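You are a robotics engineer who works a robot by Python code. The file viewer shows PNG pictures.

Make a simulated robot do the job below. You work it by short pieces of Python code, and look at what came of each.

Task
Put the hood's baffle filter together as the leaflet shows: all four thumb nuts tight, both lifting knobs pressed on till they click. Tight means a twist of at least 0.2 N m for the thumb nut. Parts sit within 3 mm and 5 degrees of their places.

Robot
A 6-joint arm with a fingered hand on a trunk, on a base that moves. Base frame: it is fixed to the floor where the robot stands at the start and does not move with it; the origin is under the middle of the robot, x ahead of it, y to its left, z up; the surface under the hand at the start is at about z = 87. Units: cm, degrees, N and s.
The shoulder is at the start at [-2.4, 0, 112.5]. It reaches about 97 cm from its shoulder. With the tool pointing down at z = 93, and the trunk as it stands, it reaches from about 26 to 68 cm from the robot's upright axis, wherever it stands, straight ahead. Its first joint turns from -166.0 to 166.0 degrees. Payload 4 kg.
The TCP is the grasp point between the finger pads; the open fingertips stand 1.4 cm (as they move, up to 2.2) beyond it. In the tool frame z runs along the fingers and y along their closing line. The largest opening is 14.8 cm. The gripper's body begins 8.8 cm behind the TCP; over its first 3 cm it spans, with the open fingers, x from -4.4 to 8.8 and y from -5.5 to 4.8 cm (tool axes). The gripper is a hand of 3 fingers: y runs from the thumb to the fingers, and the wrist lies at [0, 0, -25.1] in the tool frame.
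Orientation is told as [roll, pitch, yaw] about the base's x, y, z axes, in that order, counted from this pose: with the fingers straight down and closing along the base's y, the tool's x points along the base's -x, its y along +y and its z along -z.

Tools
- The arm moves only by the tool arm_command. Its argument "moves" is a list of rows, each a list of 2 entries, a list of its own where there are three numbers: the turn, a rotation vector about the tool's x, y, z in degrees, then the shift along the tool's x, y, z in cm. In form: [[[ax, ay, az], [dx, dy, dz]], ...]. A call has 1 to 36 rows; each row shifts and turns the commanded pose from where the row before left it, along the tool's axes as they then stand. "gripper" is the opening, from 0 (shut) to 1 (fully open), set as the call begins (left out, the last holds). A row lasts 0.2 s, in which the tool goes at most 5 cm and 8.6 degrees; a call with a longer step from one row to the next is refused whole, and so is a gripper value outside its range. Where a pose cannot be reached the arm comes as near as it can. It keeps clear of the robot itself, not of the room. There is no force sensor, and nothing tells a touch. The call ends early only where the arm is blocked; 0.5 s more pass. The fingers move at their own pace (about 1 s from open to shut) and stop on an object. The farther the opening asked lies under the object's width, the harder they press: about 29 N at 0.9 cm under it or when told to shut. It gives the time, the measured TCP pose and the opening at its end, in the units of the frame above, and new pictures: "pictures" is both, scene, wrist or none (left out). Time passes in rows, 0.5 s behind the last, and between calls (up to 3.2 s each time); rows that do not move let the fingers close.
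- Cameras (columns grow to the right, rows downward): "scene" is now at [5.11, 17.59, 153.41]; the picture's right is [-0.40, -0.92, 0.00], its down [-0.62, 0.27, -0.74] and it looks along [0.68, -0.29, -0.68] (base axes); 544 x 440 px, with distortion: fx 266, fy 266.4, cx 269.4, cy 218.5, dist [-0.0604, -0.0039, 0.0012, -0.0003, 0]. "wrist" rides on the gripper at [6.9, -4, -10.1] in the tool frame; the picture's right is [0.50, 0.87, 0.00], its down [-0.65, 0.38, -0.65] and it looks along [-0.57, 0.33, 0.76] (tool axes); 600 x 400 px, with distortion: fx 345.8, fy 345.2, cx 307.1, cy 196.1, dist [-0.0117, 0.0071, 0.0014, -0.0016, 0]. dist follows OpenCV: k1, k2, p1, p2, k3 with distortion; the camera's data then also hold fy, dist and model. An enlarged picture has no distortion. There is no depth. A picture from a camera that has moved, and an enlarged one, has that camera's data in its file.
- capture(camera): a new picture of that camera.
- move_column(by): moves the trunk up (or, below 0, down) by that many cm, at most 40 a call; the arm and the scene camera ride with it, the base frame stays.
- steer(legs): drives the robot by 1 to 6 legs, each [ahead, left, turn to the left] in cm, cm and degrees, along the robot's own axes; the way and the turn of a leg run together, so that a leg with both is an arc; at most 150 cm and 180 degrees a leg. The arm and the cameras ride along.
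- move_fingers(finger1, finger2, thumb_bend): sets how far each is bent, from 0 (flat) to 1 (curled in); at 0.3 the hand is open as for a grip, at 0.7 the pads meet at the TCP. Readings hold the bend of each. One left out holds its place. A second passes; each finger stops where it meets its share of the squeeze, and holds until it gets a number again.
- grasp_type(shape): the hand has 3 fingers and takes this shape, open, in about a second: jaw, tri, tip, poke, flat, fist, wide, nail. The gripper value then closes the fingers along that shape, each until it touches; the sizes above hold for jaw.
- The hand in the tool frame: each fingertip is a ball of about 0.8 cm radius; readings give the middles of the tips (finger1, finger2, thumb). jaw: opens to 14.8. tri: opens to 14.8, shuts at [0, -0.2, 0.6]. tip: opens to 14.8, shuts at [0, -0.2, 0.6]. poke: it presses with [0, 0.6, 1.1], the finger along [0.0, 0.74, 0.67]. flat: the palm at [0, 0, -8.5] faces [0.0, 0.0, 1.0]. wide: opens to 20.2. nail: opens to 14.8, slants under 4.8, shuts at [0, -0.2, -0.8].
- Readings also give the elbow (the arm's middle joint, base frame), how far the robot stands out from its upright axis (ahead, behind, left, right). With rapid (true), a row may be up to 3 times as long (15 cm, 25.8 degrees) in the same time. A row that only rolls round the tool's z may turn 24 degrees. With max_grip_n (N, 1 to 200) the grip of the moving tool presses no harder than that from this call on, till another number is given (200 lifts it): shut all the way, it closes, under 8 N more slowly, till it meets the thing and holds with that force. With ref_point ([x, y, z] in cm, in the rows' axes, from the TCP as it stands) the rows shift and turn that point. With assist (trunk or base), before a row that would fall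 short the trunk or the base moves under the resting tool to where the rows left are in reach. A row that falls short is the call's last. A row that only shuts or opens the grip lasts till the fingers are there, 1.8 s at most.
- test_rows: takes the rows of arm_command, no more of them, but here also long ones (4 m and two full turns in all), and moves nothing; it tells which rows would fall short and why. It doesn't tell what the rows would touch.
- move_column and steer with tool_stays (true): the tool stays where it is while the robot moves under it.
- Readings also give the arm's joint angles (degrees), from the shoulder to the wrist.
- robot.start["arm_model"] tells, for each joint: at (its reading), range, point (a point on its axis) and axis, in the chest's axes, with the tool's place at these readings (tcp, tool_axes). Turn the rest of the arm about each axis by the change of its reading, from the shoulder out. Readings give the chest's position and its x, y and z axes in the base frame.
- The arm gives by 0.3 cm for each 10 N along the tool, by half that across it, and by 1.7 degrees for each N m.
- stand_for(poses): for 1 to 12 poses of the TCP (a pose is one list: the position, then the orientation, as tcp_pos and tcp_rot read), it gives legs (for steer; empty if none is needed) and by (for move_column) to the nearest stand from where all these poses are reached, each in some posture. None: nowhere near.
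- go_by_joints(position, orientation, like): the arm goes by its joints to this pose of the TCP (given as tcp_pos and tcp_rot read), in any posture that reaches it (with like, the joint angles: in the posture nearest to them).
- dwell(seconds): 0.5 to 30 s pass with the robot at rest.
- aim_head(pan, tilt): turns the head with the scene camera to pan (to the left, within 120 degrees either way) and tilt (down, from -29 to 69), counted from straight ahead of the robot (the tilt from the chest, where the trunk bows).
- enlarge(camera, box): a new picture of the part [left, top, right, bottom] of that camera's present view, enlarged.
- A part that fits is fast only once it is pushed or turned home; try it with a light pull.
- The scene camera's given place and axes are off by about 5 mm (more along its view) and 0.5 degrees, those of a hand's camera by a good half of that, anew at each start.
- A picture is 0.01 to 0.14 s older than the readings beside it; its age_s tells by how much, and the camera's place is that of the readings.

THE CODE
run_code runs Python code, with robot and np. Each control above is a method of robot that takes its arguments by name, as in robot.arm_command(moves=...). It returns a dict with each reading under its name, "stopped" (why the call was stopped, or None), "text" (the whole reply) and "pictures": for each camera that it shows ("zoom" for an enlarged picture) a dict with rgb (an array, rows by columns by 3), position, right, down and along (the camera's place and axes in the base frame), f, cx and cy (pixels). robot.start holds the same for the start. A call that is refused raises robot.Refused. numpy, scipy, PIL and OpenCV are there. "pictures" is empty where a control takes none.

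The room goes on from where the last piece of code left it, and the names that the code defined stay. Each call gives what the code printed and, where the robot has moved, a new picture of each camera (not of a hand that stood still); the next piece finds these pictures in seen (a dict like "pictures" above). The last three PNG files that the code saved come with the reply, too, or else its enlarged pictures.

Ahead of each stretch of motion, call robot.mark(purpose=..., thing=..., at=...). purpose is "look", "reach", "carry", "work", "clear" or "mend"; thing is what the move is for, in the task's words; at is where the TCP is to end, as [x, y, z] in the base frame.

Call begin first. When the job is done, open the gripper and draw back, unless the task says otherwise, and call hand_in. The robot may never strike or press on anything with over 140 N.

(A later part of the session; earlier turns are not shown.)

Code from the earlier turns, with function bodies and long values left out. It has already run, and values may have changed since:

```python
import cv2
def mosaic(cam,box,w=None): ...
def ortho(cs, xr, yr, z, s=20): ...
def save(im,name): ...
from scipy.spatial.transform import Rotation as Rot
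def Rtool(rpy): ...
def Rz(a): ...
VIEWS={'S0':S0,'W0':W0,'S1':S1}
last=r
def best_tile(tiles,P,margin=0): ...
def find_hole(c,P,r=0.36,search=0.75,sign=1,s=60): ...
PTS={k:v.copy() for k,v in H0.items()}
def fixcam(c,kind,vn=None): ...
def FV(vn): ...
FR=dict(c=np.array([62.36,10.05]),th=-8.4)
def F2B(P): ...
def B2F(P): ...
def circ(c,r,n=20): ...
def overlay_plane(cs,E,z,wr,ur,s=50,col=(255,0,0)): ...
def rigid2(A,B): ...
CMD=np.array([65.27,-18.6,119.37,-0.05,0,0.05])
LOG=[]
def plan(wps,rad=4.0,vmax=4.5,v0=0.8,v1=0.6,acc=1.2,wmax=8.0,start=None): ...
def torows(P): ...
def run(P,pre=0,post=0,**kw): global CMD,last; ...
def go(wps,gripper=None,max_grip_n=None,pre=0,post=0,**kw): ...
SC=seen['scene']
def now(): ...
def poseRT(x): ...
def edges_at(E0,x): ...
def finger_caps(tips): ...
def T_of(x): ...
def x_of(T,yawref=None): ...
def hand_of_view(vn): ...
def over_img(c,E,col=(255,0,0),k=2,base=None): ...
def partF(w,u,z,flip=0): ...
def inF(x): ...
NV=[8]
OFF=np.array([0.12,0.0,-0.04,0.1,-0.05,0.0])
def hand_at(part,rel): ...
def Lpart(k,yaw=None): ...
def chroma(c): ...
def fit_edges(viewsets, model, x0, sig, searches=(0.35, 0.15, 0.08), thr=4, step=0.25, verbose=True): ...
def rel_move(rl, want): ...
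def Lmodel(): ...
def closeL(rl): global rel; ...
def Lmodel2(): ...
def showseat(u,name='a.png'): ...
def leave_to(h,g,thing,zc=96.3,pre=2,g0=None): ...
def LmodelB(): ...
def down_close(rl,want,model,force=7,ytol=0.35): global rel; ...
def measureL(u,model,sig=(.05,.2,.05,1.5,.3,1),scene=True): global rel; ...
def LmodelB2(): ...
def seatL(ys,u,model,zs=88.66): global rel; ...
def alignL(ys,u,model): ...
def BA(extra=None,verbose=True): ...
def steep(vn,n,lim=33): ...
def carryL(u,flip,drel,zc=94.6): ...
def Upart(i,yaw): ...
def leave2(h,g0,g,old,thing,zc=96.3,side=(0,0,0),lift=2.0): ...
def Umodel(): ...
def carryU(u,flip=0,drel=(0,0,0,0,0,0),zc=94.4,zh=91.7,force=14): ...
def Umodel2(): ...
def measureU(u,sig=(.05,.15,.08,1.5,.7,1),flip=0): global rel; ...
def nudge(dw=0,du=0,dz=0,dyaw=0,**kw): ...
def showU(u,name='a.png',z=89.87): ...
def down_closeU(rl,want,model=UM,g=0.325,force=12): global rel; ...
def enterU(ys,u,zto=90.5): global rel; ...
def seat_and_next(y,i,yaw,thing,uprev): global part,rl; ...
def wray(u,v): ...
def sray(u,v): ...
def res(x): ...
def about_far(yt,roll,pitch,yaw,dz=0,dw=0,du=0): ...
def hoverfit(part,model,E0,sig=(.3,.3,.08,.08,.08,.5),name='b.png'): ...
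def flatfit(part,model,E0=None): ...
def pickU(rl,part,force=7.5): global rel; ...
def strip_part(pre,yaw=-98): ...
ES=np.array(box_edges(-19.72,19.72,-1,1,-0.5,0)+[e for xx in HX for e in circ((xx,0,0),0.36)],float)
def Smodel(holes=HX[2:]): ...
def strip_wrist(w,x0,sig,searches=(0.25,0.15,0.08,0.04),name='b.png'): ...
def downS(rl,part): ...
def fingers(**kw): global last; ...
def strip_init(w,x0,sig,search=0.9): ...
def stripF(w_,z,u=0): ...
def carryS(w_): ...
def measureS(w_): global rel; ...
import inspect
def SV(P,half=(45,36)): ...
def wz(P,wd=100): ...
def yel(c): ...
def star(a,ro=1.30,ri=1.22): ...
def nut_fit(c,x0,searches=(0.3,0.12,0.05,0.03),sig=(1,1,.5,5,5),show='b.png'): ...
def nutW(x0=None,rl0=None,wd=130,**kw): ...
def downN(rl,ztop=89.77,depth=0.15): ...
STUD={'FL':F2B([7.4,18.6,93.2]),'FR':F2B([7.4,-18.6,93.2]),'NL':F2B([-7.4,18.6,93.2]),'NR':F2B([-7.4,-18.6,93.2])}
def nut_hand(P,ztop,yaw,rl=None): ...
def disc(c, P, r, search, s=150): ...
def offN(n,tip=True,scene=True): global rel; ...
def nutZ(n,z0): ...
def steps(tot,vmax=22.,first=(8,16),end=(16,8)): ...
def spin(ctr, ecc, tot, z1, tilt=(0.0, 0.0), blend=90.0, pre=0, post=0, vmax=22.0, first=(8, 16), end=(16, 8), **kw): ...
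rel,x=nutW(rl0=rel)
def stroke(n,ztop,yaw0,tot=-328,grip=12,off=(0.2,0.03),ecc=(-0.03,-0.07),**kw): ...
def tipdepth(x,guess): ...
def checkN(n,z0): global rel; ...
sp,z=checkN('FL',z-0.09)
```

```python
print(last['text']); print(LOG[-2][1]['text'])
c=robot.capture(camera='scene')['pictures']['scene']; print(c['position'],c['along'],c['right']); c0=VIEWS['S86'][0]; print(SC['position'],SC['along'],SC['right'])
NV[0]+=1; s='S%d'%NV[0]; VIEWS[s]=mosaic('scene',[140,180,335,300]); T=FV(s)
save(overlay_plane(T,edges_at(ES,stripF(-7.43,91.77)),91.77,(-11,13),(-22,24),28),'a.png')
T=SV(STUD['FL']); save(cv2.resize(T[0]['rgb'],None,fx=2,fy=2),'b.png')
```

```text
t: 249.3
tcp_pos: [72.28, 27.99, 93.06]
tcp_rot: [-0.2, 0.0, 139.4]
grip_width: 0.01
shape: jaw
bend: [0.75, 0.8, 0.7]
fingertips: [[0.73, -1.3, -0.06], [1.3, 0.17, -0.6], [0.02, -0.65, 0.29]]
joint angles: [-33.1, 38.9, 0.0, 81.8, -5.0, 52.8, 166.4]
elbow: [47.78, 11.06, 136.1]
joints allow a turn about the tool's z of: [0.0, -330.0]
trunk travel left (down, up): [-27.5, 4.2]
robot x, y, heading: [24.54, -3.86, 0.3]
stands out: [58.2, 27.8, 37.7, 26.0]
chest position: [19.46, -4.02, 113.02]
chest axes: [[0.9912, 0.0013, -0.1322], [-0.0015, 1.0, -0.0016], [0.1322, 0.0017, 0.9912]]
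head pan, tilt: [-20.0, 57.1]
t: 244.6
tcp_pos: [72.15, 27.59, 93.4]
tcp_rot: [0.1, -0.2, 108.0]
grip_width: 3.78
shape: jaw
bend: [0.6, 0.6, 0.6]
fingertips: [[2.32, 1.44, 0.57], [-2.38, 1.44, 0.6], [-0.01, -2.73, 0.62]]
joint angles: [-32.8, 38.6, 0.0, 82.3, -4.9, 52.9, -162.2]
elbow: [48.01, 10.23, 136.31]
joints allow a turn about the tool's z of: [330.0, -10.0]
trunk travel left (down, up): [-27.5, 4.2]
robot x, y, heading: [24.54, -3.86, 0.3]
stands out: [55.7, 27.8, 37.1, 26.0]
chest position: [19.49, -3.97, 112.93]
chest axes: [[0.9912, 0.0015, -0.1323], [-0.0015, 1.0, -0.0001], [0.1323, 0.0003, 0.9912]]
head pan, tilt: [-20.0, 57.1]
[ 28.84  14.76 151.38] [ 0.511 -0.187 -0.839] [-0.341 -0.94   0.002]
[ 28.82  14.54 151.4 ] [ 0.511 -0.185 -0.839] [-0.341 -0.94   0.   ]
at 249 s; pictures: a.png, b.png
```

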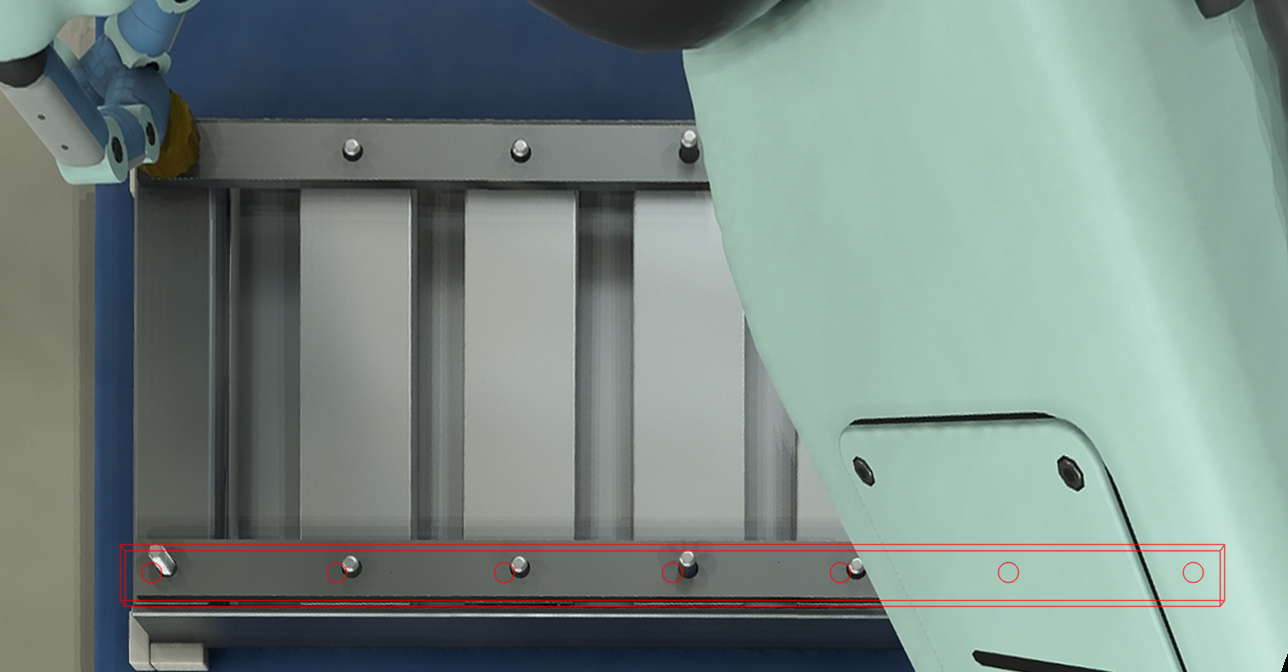

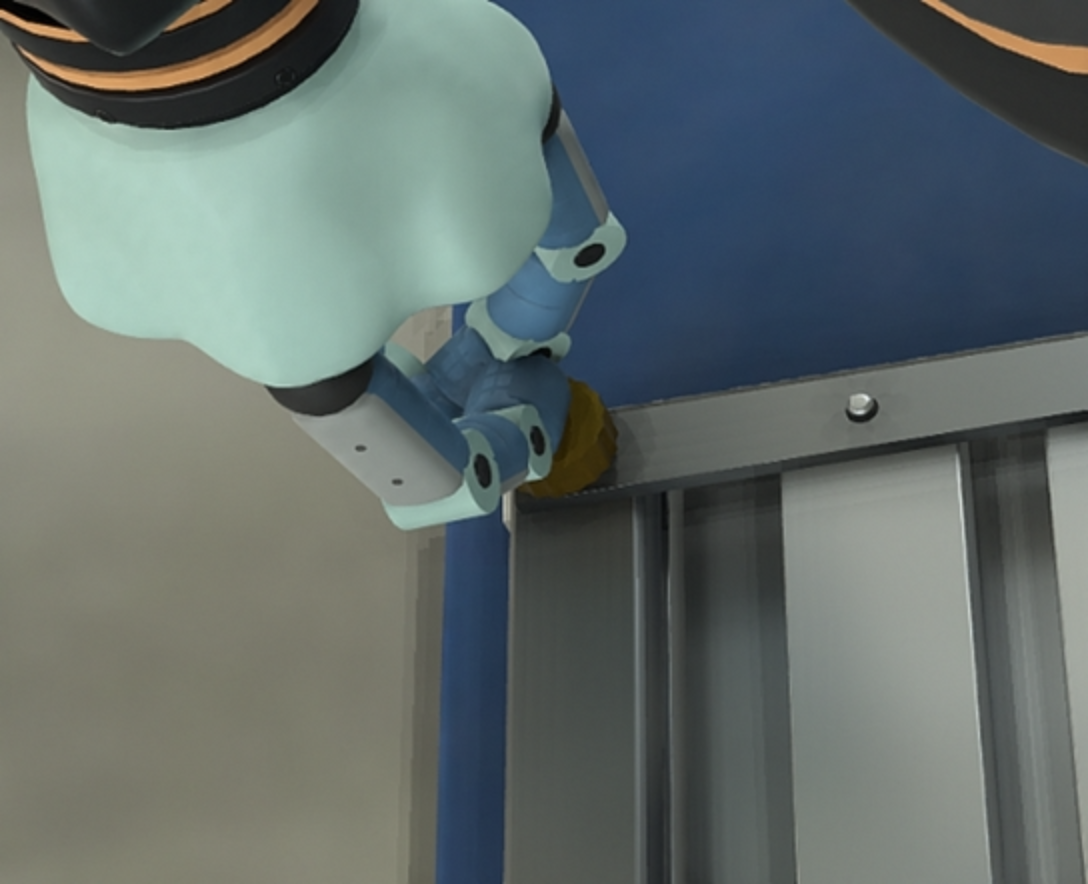

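```python
robot.mark(purpose='mend',thing='first thumb nut',at=list(CMD[:3]+[0,0,1.3]))
go([CMD+[0,0,1.3,0,0,0]],v0=0.7,vmax=0.7,v1=0.5,gripper=0.27,max_grip_n=12,post=1)
rel=np.array([-0.04,-0.11,-1.4,0,0,0]); sp,z=checkN('FL',93.2)
NV[0]+=1; s='S%d'%NV[0]; VIEWS[s]=mosaic('scene',[140,180,335,300]); T=FV(s)
save(overlay_plane(T,edges_at(ES,stripF(-7.43,91.77)),91.77,(-11,13),(-22,24),28),'a.png')
```

```text
t 250.4 cmd [  72.38   27.46   94.68    0.      0.   -220.  ] err [-0.07 -0.18 -0.14  0.1   0.   -0.2 ] grip 4.01 bend [0.59, 0.58, 0.6] tips [[2.44, 1.41, 0.57], [-2.53, 1.47, 0.59], [0.06, -2.84, 0.68]] q [-32.8, 37.5, 0.0, 82.3, -5.1, 54.1, 166.0] 
nut [ 72.39  26.86  93.17   0.01   0.12 169.32] rel [-0.62  0.2  -1.23 -0.11  0.1  29.66] inliers 240 /240
 nut spin mod 20 9.32  in hand 9.66 yaw err -0.34
 stud tip under the nut top 0.187 miss 0.002 2.91
 scene: nut top z 93.41 side [ 0.13 -0.43] R 0.277 20 0.075 | still to go 0.24
at 250 s; pictures: scene, wrist, b.png, c.png, a.png
```

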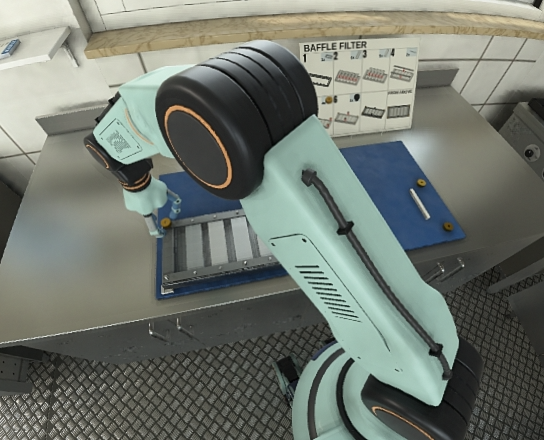

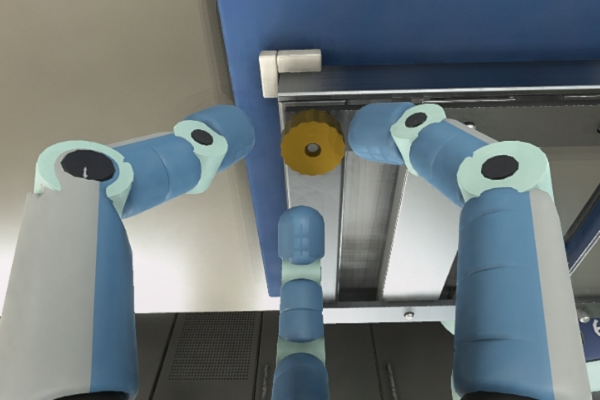

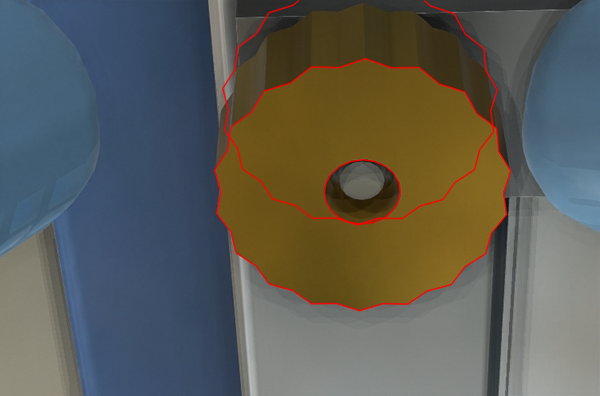

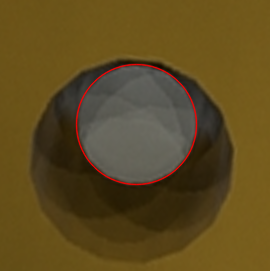

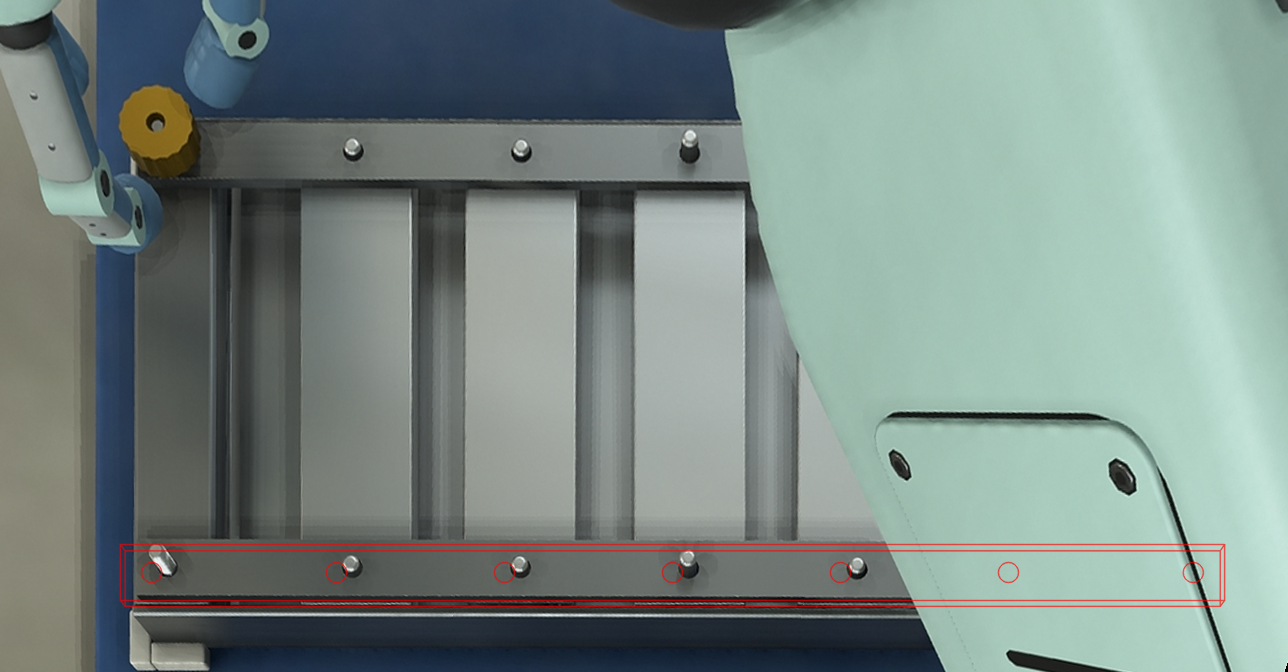

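```python
c=robot.capture(camera='scene')['pictures']['scene']; print(c['position'],c['along'],c['right'])
print([ (k,len(VIEWS[k])) for k in ('S0','S1','S2')])
Tn=[fixcam(t,'S','S2') for t in mosaic('scene',[0,0,544,440],w=140)]; To=FV('S2')
def shiftat(P,half=3,s=20):
    a=ortho(To,(P[0]-half,P[0]+half),(P[1]-half,P[1]+half),P[2],s); b=ortho(Tn,(P[0]-half,P[0]+half),(P[1]-half,P[1]+half),P[2],s); return np.vstack([a,b])
pts=[[46.84,-44.96,89.77],[62.61,-47.73,89.77],[55,31,88.35],[84,28,88.35],[42,-49,88.35],[88,-45,88.35]]
save(np.hstack([shiftat(p,4,25) for p in pts]),'a.png')
save(np.hstack([ortho(To,(30,110),(-70,60),88.35,5),ortho(Tn,(30,110),(-70,60),88.35,5)]),'b.png')
```

```text
[ 28.83  14.54 151.4 ] [ 0.511 -0.185 -0.839] [-0.341 -0.94   0.   ]
[('S0', 12), ('S1', 12), ('S2', 12)]
at 250 s; pictures: a.png, b.png
```

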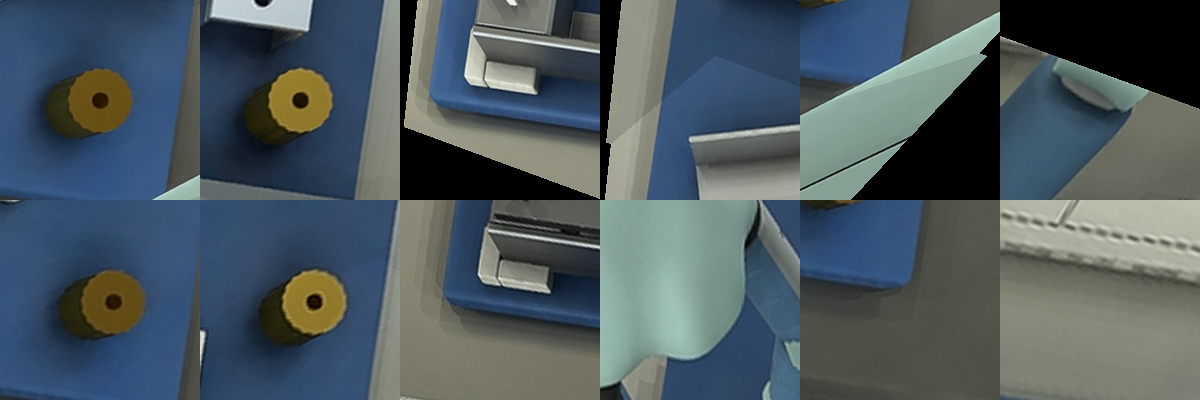

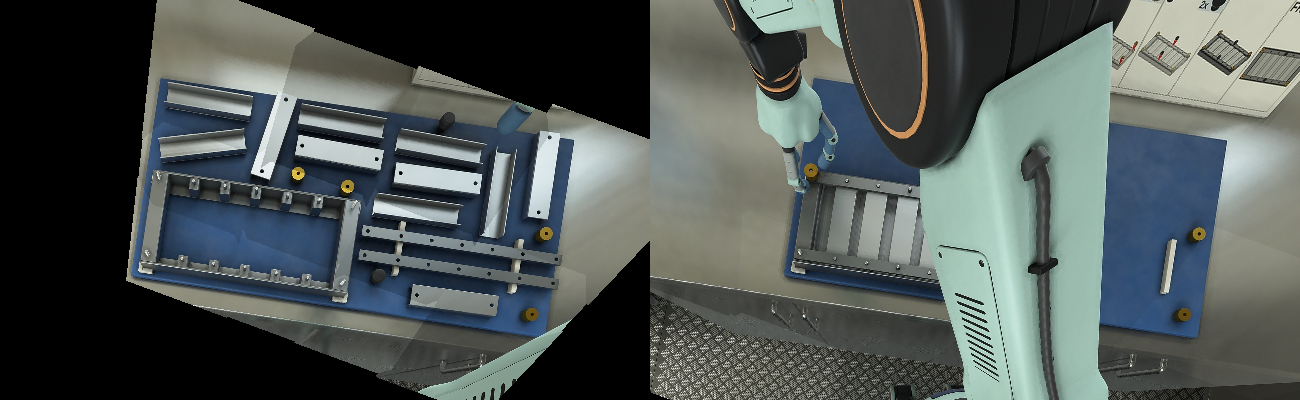

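```python
a=SC['rgb'].astype(np.float32).mean(2); b=c['rgb'].astype(np.float32).mean(2); print(a.shape)
for nm,(x0,y0,x1,y1) in dict(handles=(135,310,200,350),floor=(100,380,200,435),shelf=(0,20,90,80),mat=(145,270,185,305),cooker=(500,110,544,180)).items():
    A=a[y0:y1,x0:x1];B=b[y0:y1,x0:x1]; M=np.eye(2,3,dtype=np.float32)
    try: cc,M=cv2.findTransformECC(A,B,M,cv2.MOTION_TRANSLATION,(3,100,1e-6),None,3); print(nm,M[:,2].round(2),round(cc,2))
    except Exception as ex: print(nm,'fail')
```

```text
(440, 544)
handles [-0.03  0.05] 1.0
floor [-0.   -0.01] 1.0
shelf [-0.03  0.01] 1.0
mat [ 2.05 -0.92] 0.83
cooker [-0.1  -0.08] 0.99
at 250 s; pictures: none, as the robot has not moved
```

```python
A=[];B=[];vis=[]
d0=np.array([0.05,-0.58,0])
for nm,P,kind in [('FL',np.r_[STUD['FL'][:2],93.26],'h'),('NL',STUD['NL'],'d'),('N3',PTS['N3'],'h'),('N4',PTS['N4'],'h')]:
    T=SV(P+d0); c=best_tile(T,P+d0)
    if kind=='h': Q,R,s_,e,v=find_hole(c,P+d0,r=0.33,search=0.3)
    else: Q,s_,v=disc(c,P+d0,0.2,0.25)
    if nm=='FL': Q,s_,v=disc(c,P+d0,0.333,0.25)
    print(nm,(Q-P).round(3),round(s_,1)); A.append(P[:2]);B.append(Q[:2]); vis.append(cv2.resize(v,(250,250)))
save(np.hstack(vis),'a.png')
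th,t,e=rigid2(np.array(A),np.array(B)); print(th,t,e.round(2)); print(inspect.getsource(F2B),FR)
```

```text
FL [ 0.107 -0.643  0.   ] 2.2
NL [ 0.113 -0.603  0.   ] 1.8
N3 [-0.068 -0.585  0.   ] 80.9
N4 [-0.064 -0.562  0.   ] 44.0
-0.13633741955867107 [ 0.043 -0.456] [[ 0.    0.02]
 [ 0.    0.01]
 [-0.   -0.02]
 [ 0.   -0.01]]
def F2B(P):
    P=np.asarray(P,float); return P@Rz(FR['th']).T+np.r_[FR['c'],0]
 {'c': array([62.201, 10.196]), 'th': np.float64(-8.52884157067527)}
at 250 s; pictures: a.png
```

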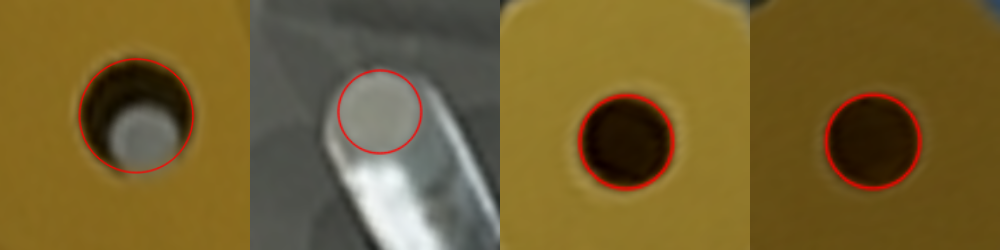

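```python
def apply_shift(th,t):
    R=Rz(th); f=lambda P:R@P+np.r_[t,0]
    for D_ in (PTS,STUD):
        for k in D_: D_[k]=f(np.asarray(D_[k],float))
    FR['c']=f(np.r_[FR['c'],0])[:2]; FR['th']=FR['th']+th
apply_shift(th,t); print({k:v.round(2) for k,v in STUD.items()},FR)
robot.mark(purpose='work',thing='first thumb nut',at=list(STUD['FL']+[0,0,0.25]))
def chuck(n,z,yaw,off=(0.15,0.05),ecc=(-0.04,-0.11)): return np.r_[STUD[n][:2]+off-(Rz(yaw)@np.r_[ecc,0])[:2],z,0,0,yaw]
h=chuck('FL',93.26+0.15,-172); m=chuck('FL',CMD[2]-0.3,-200)
go([m,h],vmax=0.5,v0=0.4,v1=0.3,rad=0.2,wmax=8.4)
rel=np.array([-0.04,-0.11,-0.1,0,0,0]); sp,z=checkN('FL',93.26)
```

```text
{'FL': array([72.39, 26.86, 93.07]), 'FR': array([66.78, -9.91, 93.07]), 'NL': array([57.76, 29.09, 93.07]), 'NR': array([52.15, -7.68, 93.07])} {'c': array([62.269,  9.591]), 'th': np.float64(-8.665178990233942)}
t 252.0 cmd [  72.51   26.8    93.41    0.      0.   -172.  ] err [-0.18 -0.15 -0.18  0.2   0.   -0.1 ] grip 3.96 bend [0.59, 0.59, 0.6] tips [[2.44, 1.41, 0.57], [-2.45, 1.46, 0.67], [0.06, -2.84, 0.68]] q [-32.2, 38.3, 0.0, 83.1, -5.4, 52.5, 117.6] 
nut [  72.31   26.84   93.22   -0.06   -0.08 -150.6 ] rel [-0.17 -0.07  0.02 -0.29 -0.01 21.58] inliers 219 /240
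 nut spin mod 20 9.4  in hand 1.58 yaw err -0.18
 stud tip under the nut top 0.19 miss 0.0 2.71
 scene: nut top z 93.25 side [ 0.   -0.01] R 0.328 36 0.043 | still to go 0.08
at 252 s; pictures: scene, wrist, b.png, c.png, a.png
```

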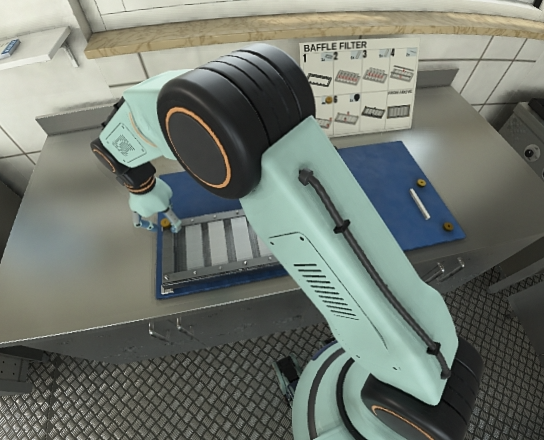

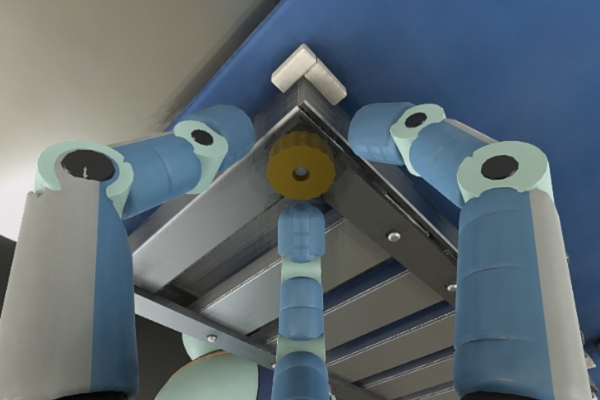

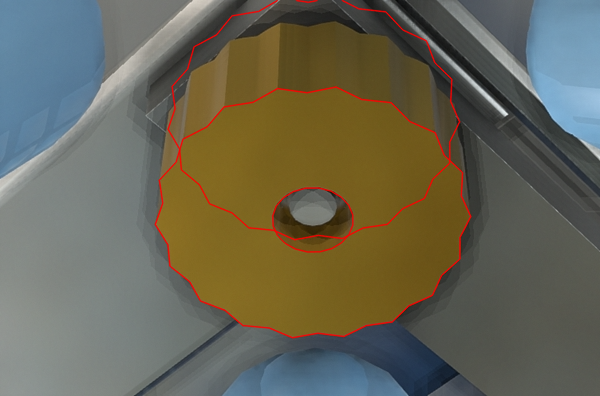

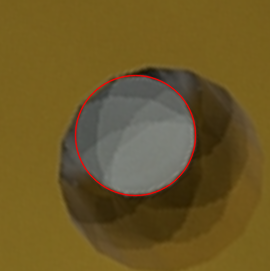

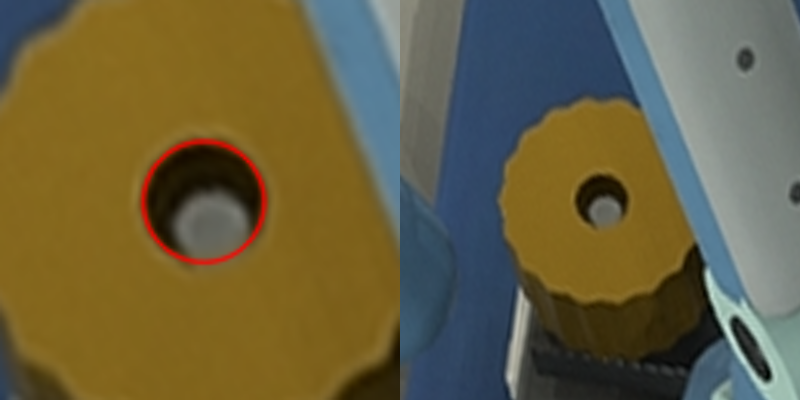

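```python
def twist(d,n=2,**kw):
    P=np.array([CMD+[0,0,0,0,0,d*k/n] for k in range(n+1)]); return run(P,**kw)
def tipang():
    t=np.array(last['fingertips']); a=np.degrees(np.arctan2(t[:,1],t[:,0]))-[30,150,-90]; print(' tips r',np.hypot(t[:,0],t[:,1]).round(2),'ang',a.round(1),'z',t[:,2])
run(np.array([CMD]),pre=1,gripper=0.125,max_grip_n=18); tipang(); sp,z=checkN('FL',93.26)
twist(-12); tipang(); sp,z=checkN('FL',93.26)
```

```text
t 253.5 cmd [  72.51   26.8    93.41    0.      0.   -172.  ] err [-0.2  -0.13 -0.17  0.3   0.   -0.4 ] grip 2.23 bend [0.65, 0.66, 0.64] tips [[1.53, 1.04, 0.47], [-1.41, 0.86, 0.48], [0.0, -1.84, 0.49]] q [-32.2, 38.3, 0.0, 83.1, -5.3, 52.4, 117.7] 
 tips r [1.85 1.65 1.84] ang [ 4.2 -1.4  0. ] z [0.47 0.48 0.49]
nut [  72.48   26.9    93.15   -0.1     0.05 -170.48] rel [-0.18 -0.08  0.08 -0.25  0.02  1.85] inliers 156 /240
 nut spin mod 20 9.52  in hand 1.85 yaw err -0.33
 stud tip under the nut top 0.178 miss 0.001 2.85
 scene: nut top z 93.23 side [ 0.   -0.01] R 0.33 31 0.04 | still to go 0.06
t 254.4 cmd [  72.51   26.8    93.41    0.      0.   -184.  ] err [-0.16 -0.02 -0.27  0.1  -0.1   0.  ] grip 2.34 bend [0.65, 0.66, 0.64] tips [[1.75, 0.68, 0.48], [-1.3, 1.05, 0.43], [0.0, -1.84, 0.49]] q [-32.2, 38.3, 0.0, 83.3, -5.2, 52.3, 129.3] 
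 tips r [1.88 1.67 1.84] ang [-8.8 -8.9  0. ] z [0.48 0.43 0.49]
nut [ 72.35  26.83  93.18  -0.1    0.03 208.89] rel [-0.27 -0.1   0.11 -0.13  0.08 32.98] inliers 166 /240
 nut spin mod 20 8.89  in hand -7.02 yaw err -0.09
 stud tip under the nut top 0.176 miss 0.001 2.52
 scene: nut top z 93.02 side [-0.09  0.29] R 0.362 18 0.06 | still to go -0.15
at 254 s; pictures: scene, wrist, b.png, c.png, a.png
```

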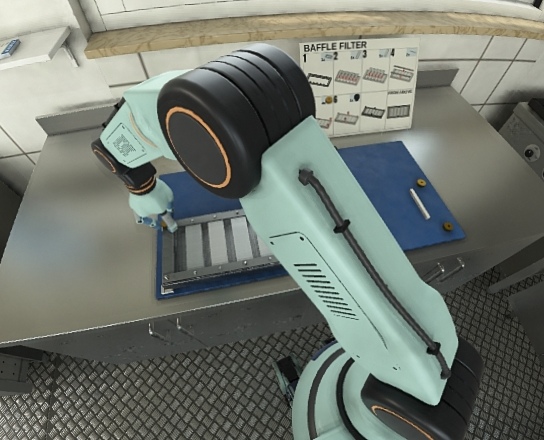

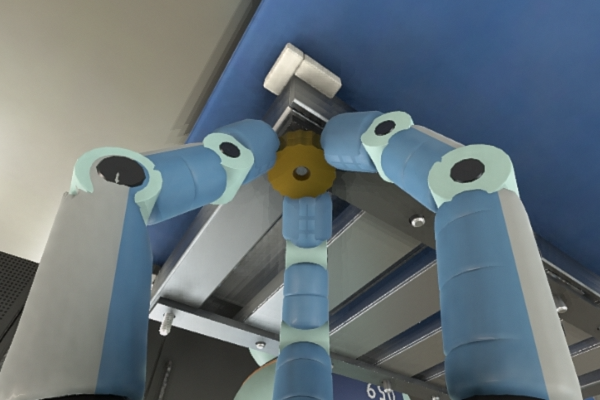

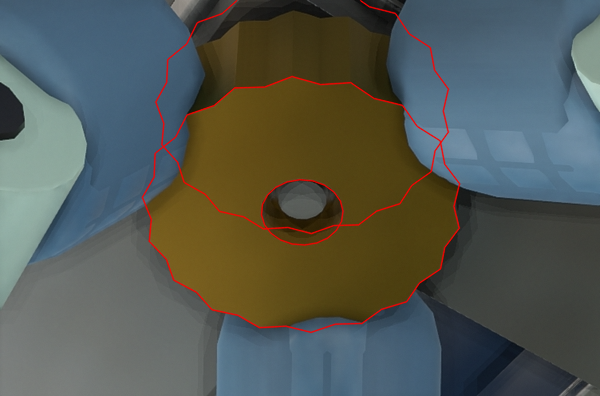

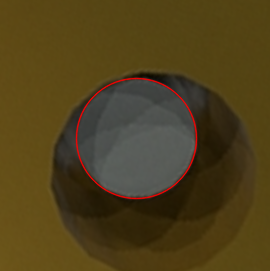

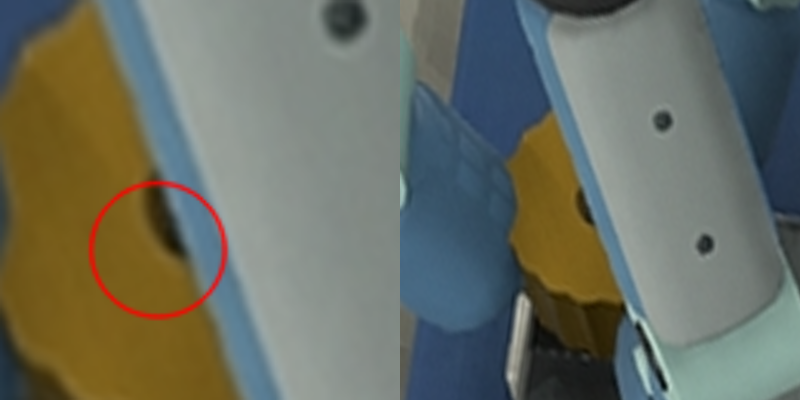

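```python
twist(-12); tipang(); sp,z=checkN('FL',93.26)
```

```text
t 255.3 cmd [  72.51   26.8    93.41    0.      0.   -196.  ] err [-0.31  0.15 -0.39  0.2  -0.3   0.3 ] grip 2.34 bend [0.65, 0.67, 0.64] tips [[1.8, 0.63, 0.46], [-1.28, 0.7, 0.39], [0.0, -1.84, 0.49]] q [-32.2, 38.3, 0.0, 83.1, -5.0, 52.5, 140.8] 
 tips r [1.91 1.46 1.84] ang [-10.7   1.3   0. ] z [0.46 0.39 0.49]
nut [ 72.32  26.76  93.19  -0.07  -0.19 167.69] rel [-0.3  -0.06  0.08 -0.2   0.11  3.35] inliers 159 /240
 nut spin mod 20 7.69  in hand 3.35 yaw err 0.35
 stud tip under the nut top 0.176 miss 0.001 2.79
 scene: nut top z 93.8 side [-0.07  0.22] R 0.302 7 0.045 | still to go 0.63
at 255 s; pictures: scene, wrist, b.png, c.png, a.png
```

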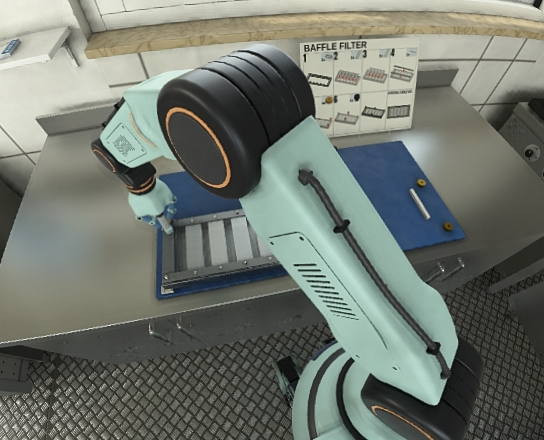

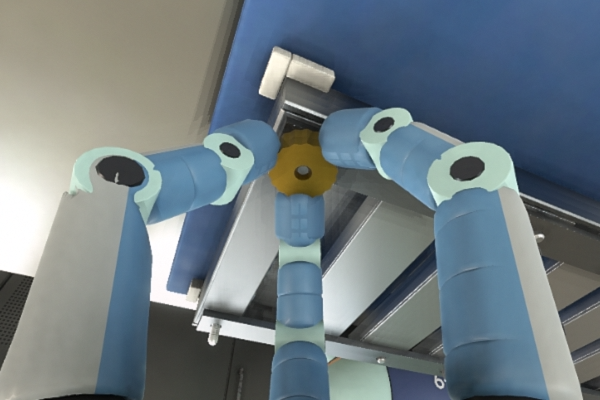

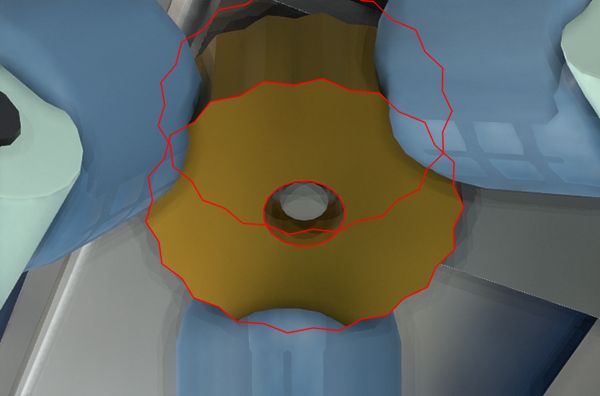

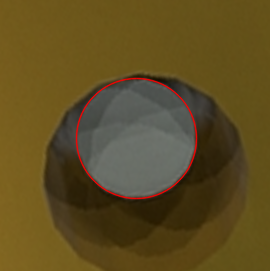

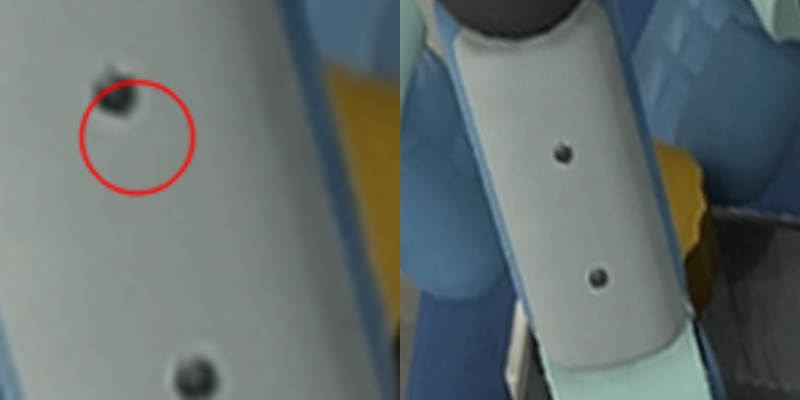

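```python
print(B2F(PTS['N2']))
def clear_at(P,z,yaw,g,boxes):
    r=0.8+7.4*g; tips=[[r*.866,r*.5,.58],[-r*.866,r*.5,.58],[0,-r,.58]]; R=Rtool([0,0,yaw]); out=[]
    for a,b,rr in finger_caps(tips):
        Q=B2F(np.r_[P[:2],z]+(np.array(a)+(np.array(b)-a)*np.linspace(0,1,30)[:,None])@R.T)
        out.append(min(np.linalg.norm(np.maximum(0,np.maximum(np.array(lo)-Q,Q-np.array(hi))),axis=1).min() for lo,hi in boxes))
    return np.array(out)
boxes=[((-9,-19.85,88),(9.0,19.85,91.37)),((6.4,-19.75,91),(8.5,19.75,91.9)),((7.1,-18.9,91),(7.7,-18.3,93.07))]
for yaw in (81,74,70,66,60):
    for g in (0.21,0.25): print(yaw,g,clear_at(PTS['N2'],89.92,yaw,g,boxes).round(2))
```

```text
[ 12.371 -17.472  89.77 ]
81 0.21 [1.71 1.72 3.34 1.42 1.33 2.61 5.72 7.3  8.9 ]
81 0.25 [1.71 1.75 3.4  1.33 1.25 2.63 6.02 7.5  8.99]
74 0.21 [1.24 1.24 2.96 1.86 1.78 2.94 5.71 7.27 8.86]
74 0.25 [1.24 1.25 3.01 1.78 1.72 2.95 6.   7.47 8.95]
70 0.21 [0.96 0.96 2.77 2.11 2.05 3.17 5.68 7.23 8.81]
70 0.25 [0.96 0.97 2.82 2.05 2.   3.18 5.97 7.42 8.9 ]
66 0.21 [0.69 0.68 2.6  2.38 2.33 3.42 5.64 7.16 8.73]
66 0.25 [0.68 0.68 2.66 2.33 2.29 3.43 5.93 7.35 8.82]
60 0.21 [0.31 0.25 2.17 2.78 2.75 3.8  5.56 7.03 8.57]
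60 0.25 [0.25 0.25 2.21 2.75 2.73 3.82 5.84 7.22 8.65]
at 255 s; pictures: none, as the robot has not moved
```

```python
robot.mark(purpose='clear',thing='first thumb nut',at=list(CMD[:3]+[0,0,2]))
run(np.array([CMD]),pre=1,gripper=0.25,max_grip_n=12); sp,z=checkN('FL',93.26)
h=np.r_[PTS['N2'][:2],91.95,0,0,-42]+OFF
robot.mark(purpose='reach',thing='second thumb nut',at=list(PTS['N2']+[0,0,0.15]))
a=CMD+[0,0,1.8,0,0,0]; up=CMD.copy(); up[2]=97.0; up[5]+=8; hi=h.copy(); hi[2]=96.8; hi[5]-=6
go([a,up,hi,h],rad=[0.5,2,2.2],v0=0.5,v1=0.4,wmax=8.4)
rl,x=nutW(np.r_[PTS['N2'],0,0,0])
```

```text
t 256.4 cmd [  72.51   26.8    93.41    0.      0.   -196.  ] err [-0.15 -0.06 -0.26  0.1  -0.1  -0.3 ] grip 3.62 bend [0.6, 0.6, 0.61] tips [[2.26, 1.34, 0.57], [-2.26, 1.34, 0.56], [-0.02, -2.62, 0.64]] q [-32.1, 38.3, 0.0, 82.9, -5.0, 52.7, 141.3] 
nut [ 72.33  26.93  93.2   -0.12  -0.11 148.37] rel [ -0.14  -0.1    0.02  -0.24   0.03 -15.34] inliers 240 /240
 nut spin mod 20 8.37  in hand 4.66 yaw err -0.29
 stud tip under the nut top 0.186 miss 0.001 2.62
 scene: nut top z 93.91 side [-0.06  0.21] R 0.371 2 0.051 | still to go 0.74
t 261.3 cmd [ 71.99  -9.54  91.91   0.1   -0.05 -42.  ] err [-0.42 -0.07 -0.09 -0.1  -0.05 -0.3 ] grip 3.59 bend [0.6, 0.6, 0.61] tips [[2.26, 1.34, 0.57], [-2.26, 1.34, 0.56], [-0.02, -2.62, 0.64]] q [6.6, 27.4, 0.0, 105.6, 1.2, 39.3, -55.1] 
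nut [71.75 -9.41 89.79  0.01  0.09 -4.98] rel [ 0.05  0.11 -1.96  0.08  0.28 37.32] inliers 238 /240
at 261 s; pictures: scene, wrist, c.png, a.png, b.png
```

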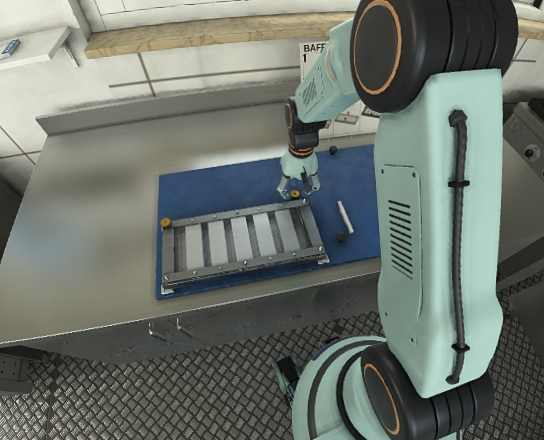

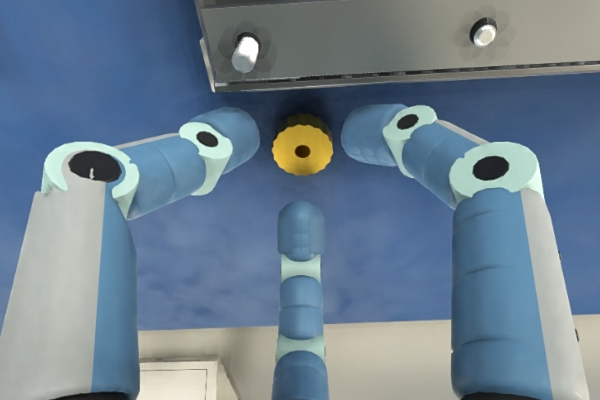

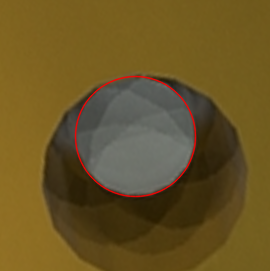

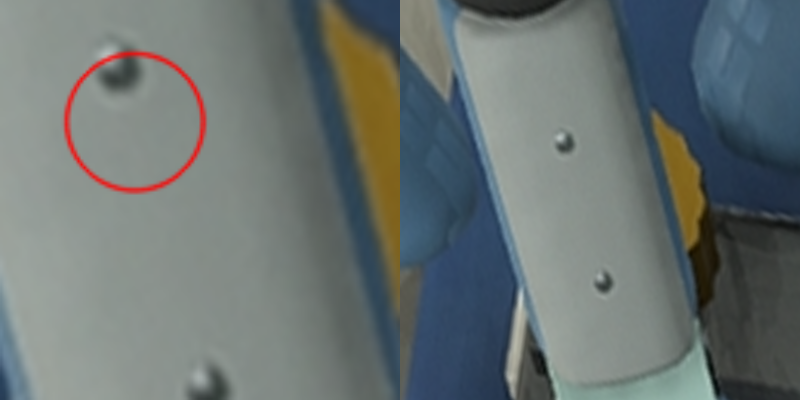

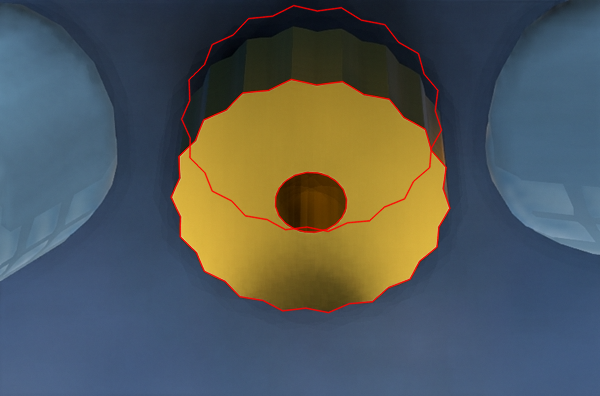

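```python
def pickN(rl,thing,n):
    global rel
    downN(rl-[-0.03,-0.07,0,0,0,0],depth=0.18)
    r2,x=nutW(rl0=[0,0,-0.1,0,0,0]); assert np.abs(r2[:2]).max()<0.3 and -0.3<r2[2]<0.12
    run(np.array([CMD]),pre=1,gripper=0.12,max_grip_n=12)
    robot.mark(purpose='carry',thing=thing,at=list(STUD[n]+[0,0,0.7]))
    go([CMD+[0,0,1.5,0,0,0]],v0=0.4,vmax=1.0,v1=1.0)
    rel,x=nutW(rl0=np.r_[r2[:3],0,0,0])
pickN(rl,'second thumb nut','NL')
```

```text
[ 0.183  0.076 -1.96   0.     0.     0.   ]
t 262.4 cmd [ 72.17  -9.47  89.95   0.1   -0.05 -42.  ] err [-0.35 -0.03 -0.1  -0.1  -0.15 -0.4 ] grip 3.59 bend [0.6, 0.6, 0.61] tips [[2.26, 1.34, 0.57], [-2.26, 1.34, 0.56], [-0.02, -2.62, 0.64]] q [6.5, 29.6, 0.0, 105.5, 1.2, 37.2, -54.9] 
nut [ 71.72  -9.43  89.8    0.08  -0.18 -45.11] rel [-0.04 -0.06 -0.1   0.04  0.05 -2.63] inliers 239 /240
t 263.7 cmd [ 72.17  -9.47  89.95   0.1   -0.05 -42.  ] err [-0.36 -0.04 -0.1  -0.1  -0.15 -0.4 ] grip 2.33 bend [0.65, 0.66, 0.64] tips [[1.68, 0.93, 0.56], [-1.35, 0.9, 0.53], [0.03, -1.8, 0.5]] q [6.5, 29.6, 0.0, 105.5, 1.2, 37.2, -54.9] 
t 264.6 cmd [ 72.17  -9.47  91.45   0.1   -0.05 -42.  ] err [-0.41 -0.17 -0.08 -0.1  -0.25 -0.4 ] grip 2.24 bend [0.65, 0.66, 0.64] tips [[1.68, 0.93, 0.56], [-1.35, 0.9, 0.53], [-0.01, -1.88, 0.59]] q [6.6, 27.9, 0.0, 105.4, 1.2, 38.9, -55.0] 
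nut [71.62 -9.55 91.35  0.56 -0.68 37.05] rel [-0.16 -0.11 -0.02  0.75 -0.66 79.4 ] inliers 170 /240
at 265 s; pictures: scene, wrist, b.png
```

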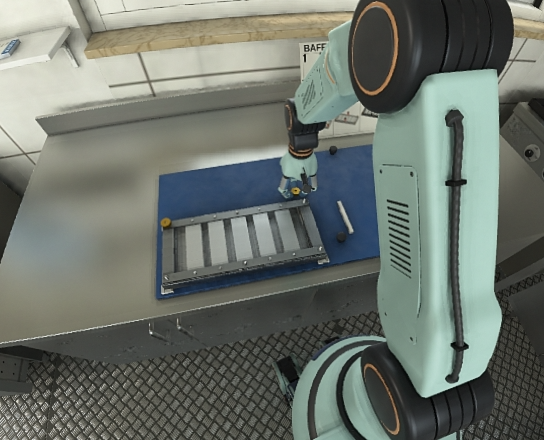

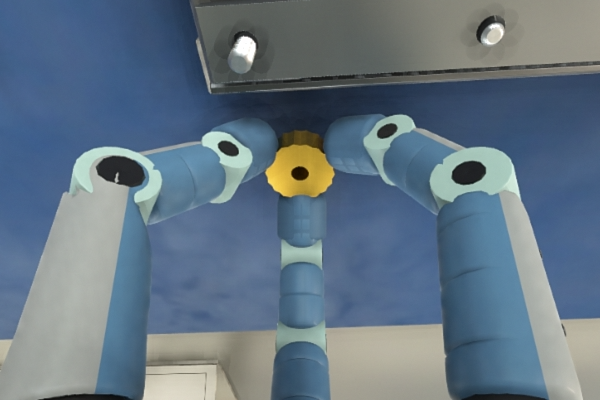

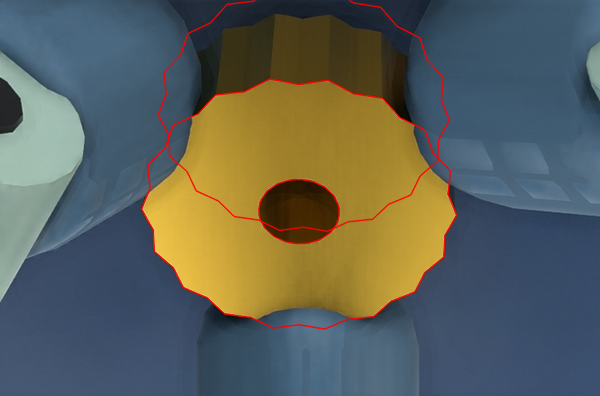

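```python
def nospin(rl):
    q=Rot.from_euler('xyz',rl[3:],degrees=True).as_matrix()[:,2]
    return np.r_[rl[:3],-np.degrees(np.arcsin(q[1])),np.degrees(np.arctan2(q[0],q[2])),0]
def nut_hand(P,ztop,yaw,rl=None):
    rl=nospin(rel if rl is None else rl)
    return hand_at(np.r_[P[:2],ztop,0,0,yaw],rl)
def carryN(n,yaw,off=(0.22,0.03,0.05),test=False,zc=97.0):
    h=nut_hand(STUD[n],96.25,yaw)+np.r_[off,0,0,0]
    dy=np.sign(yaw-CMD[5])
    up=CMD.copy(); up[2]=zc; up[5]+=dy*min(6,abs(yaw-CMD[5])/4); hi=h.copy(); hi[2]=zc; d=CMD[:2]-h[:2]; hi[:2]+=d/np.linalg.norm(d)*2.5; hi[5]-=dy*min(8,abs(yaw-CMD[5])/4)
    P=plan([up,hi,h],rad=[2.5,1.5],v0=1.0,v1=0.35,vmax=4.2,acc=0.9,wmax=8.4)
    if test:
        print(len(P),robot.test_rows(moves=torows(P))['text']); return P
    run(P)
P=carryN('NL',122,test=True); run(P)
xt,e=offN('NL')
```

```text
25 every row is in reach
fingertips at the last pose, as now bent (base frame): [[57.7, 27.4, 95.7], [56.2, 29.9, 95.7], [59.3, 30.2, 95.6]]
t 269.8 cmd [ 57.8   29.2   96.32  -0.79  -0.61 122.01] err [-0.03  0.03 -0.23 -0.21 -0.09 -0.01] grip 2.25 bend [0.65, 0.65, 0.64] tips [[1.68, 0.93, 0.56], [-1.53, 0.8, 0.46], [0.0, -1.81, 0.54]] q [-44.1, 23.3, 0.0, 107.5, -7.1, 42.8, -162.9] 
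nut [  57.75   29.21   96.     -0.04    0.24 -119.69] rel [ -0.13  -0.1   -0.04   0.05  -0.9  118.41] inliers 166 /240
 stud tip in wrist view [ 0.35 -0.15  0.  ] 2.0
 nut hole in scene view [0.04 0.03 0.  ] 0.332 49 0.002 True
 D [-0.16  0.01  0.35] nut top-stud [-0.16  0.13  3.28] bottom-stud [-0.16  0.13  1.88] tilt [-0.08  -0.229]
at 270 s; pictures: scene, wrist, b.png, a.png
```

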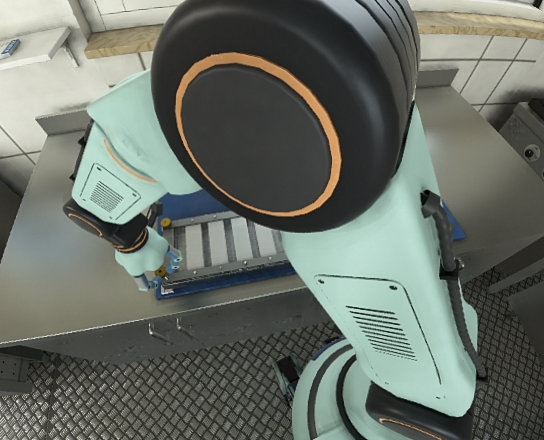

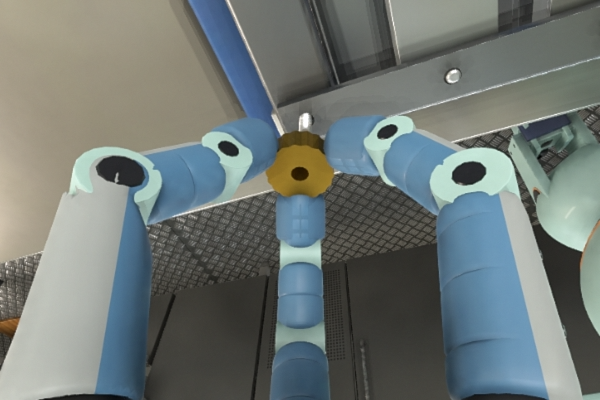

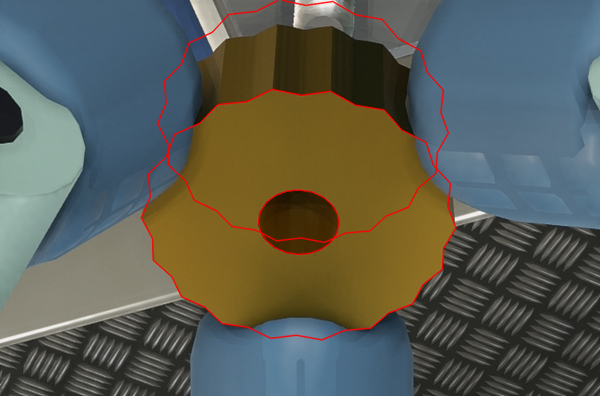

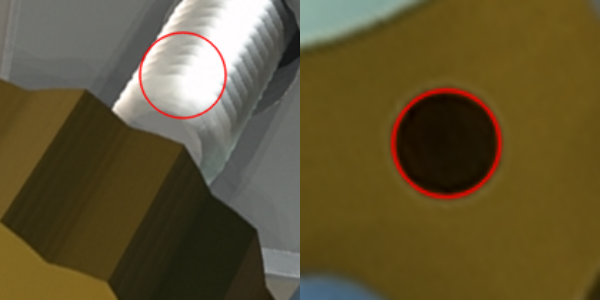

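```python
def showN(n,xt):
    S=STUD[n]; w=wz(S-[0,0,0.5],100); c=FV(w)[0]; D=xt[:3]-x_of(T_of(hand_of_view(w))@T_of(rel))[:3]
    save(over_img(c,circ(S-D,0.2)+circ(S-D-[0,0,1.2],0.3)+circ(S-D-[0,0,0.2],0.3),k=2),'c.png')
xt,e=offN('NL',tip=False); showN('NL',xt)
```

```text
nut [ 57.75  29.21  96.     0.02   0.26 -99.73] rel [ -0.13  -0.1   -0.04  -0.28  -0.84 138.37] inliers 168 /240
 nut hole in scene view [0.05 0.03 0.  ] 0.332 50 0.003 True
 D [0.03 0.02 0.02] nut top-stud [0.03 0.14 2.95] bottom-stud [0.03 0.14 1.55] tilt [-0.069 -0.246]
at 270 s; pictures: b.png, a.png, c.png
```

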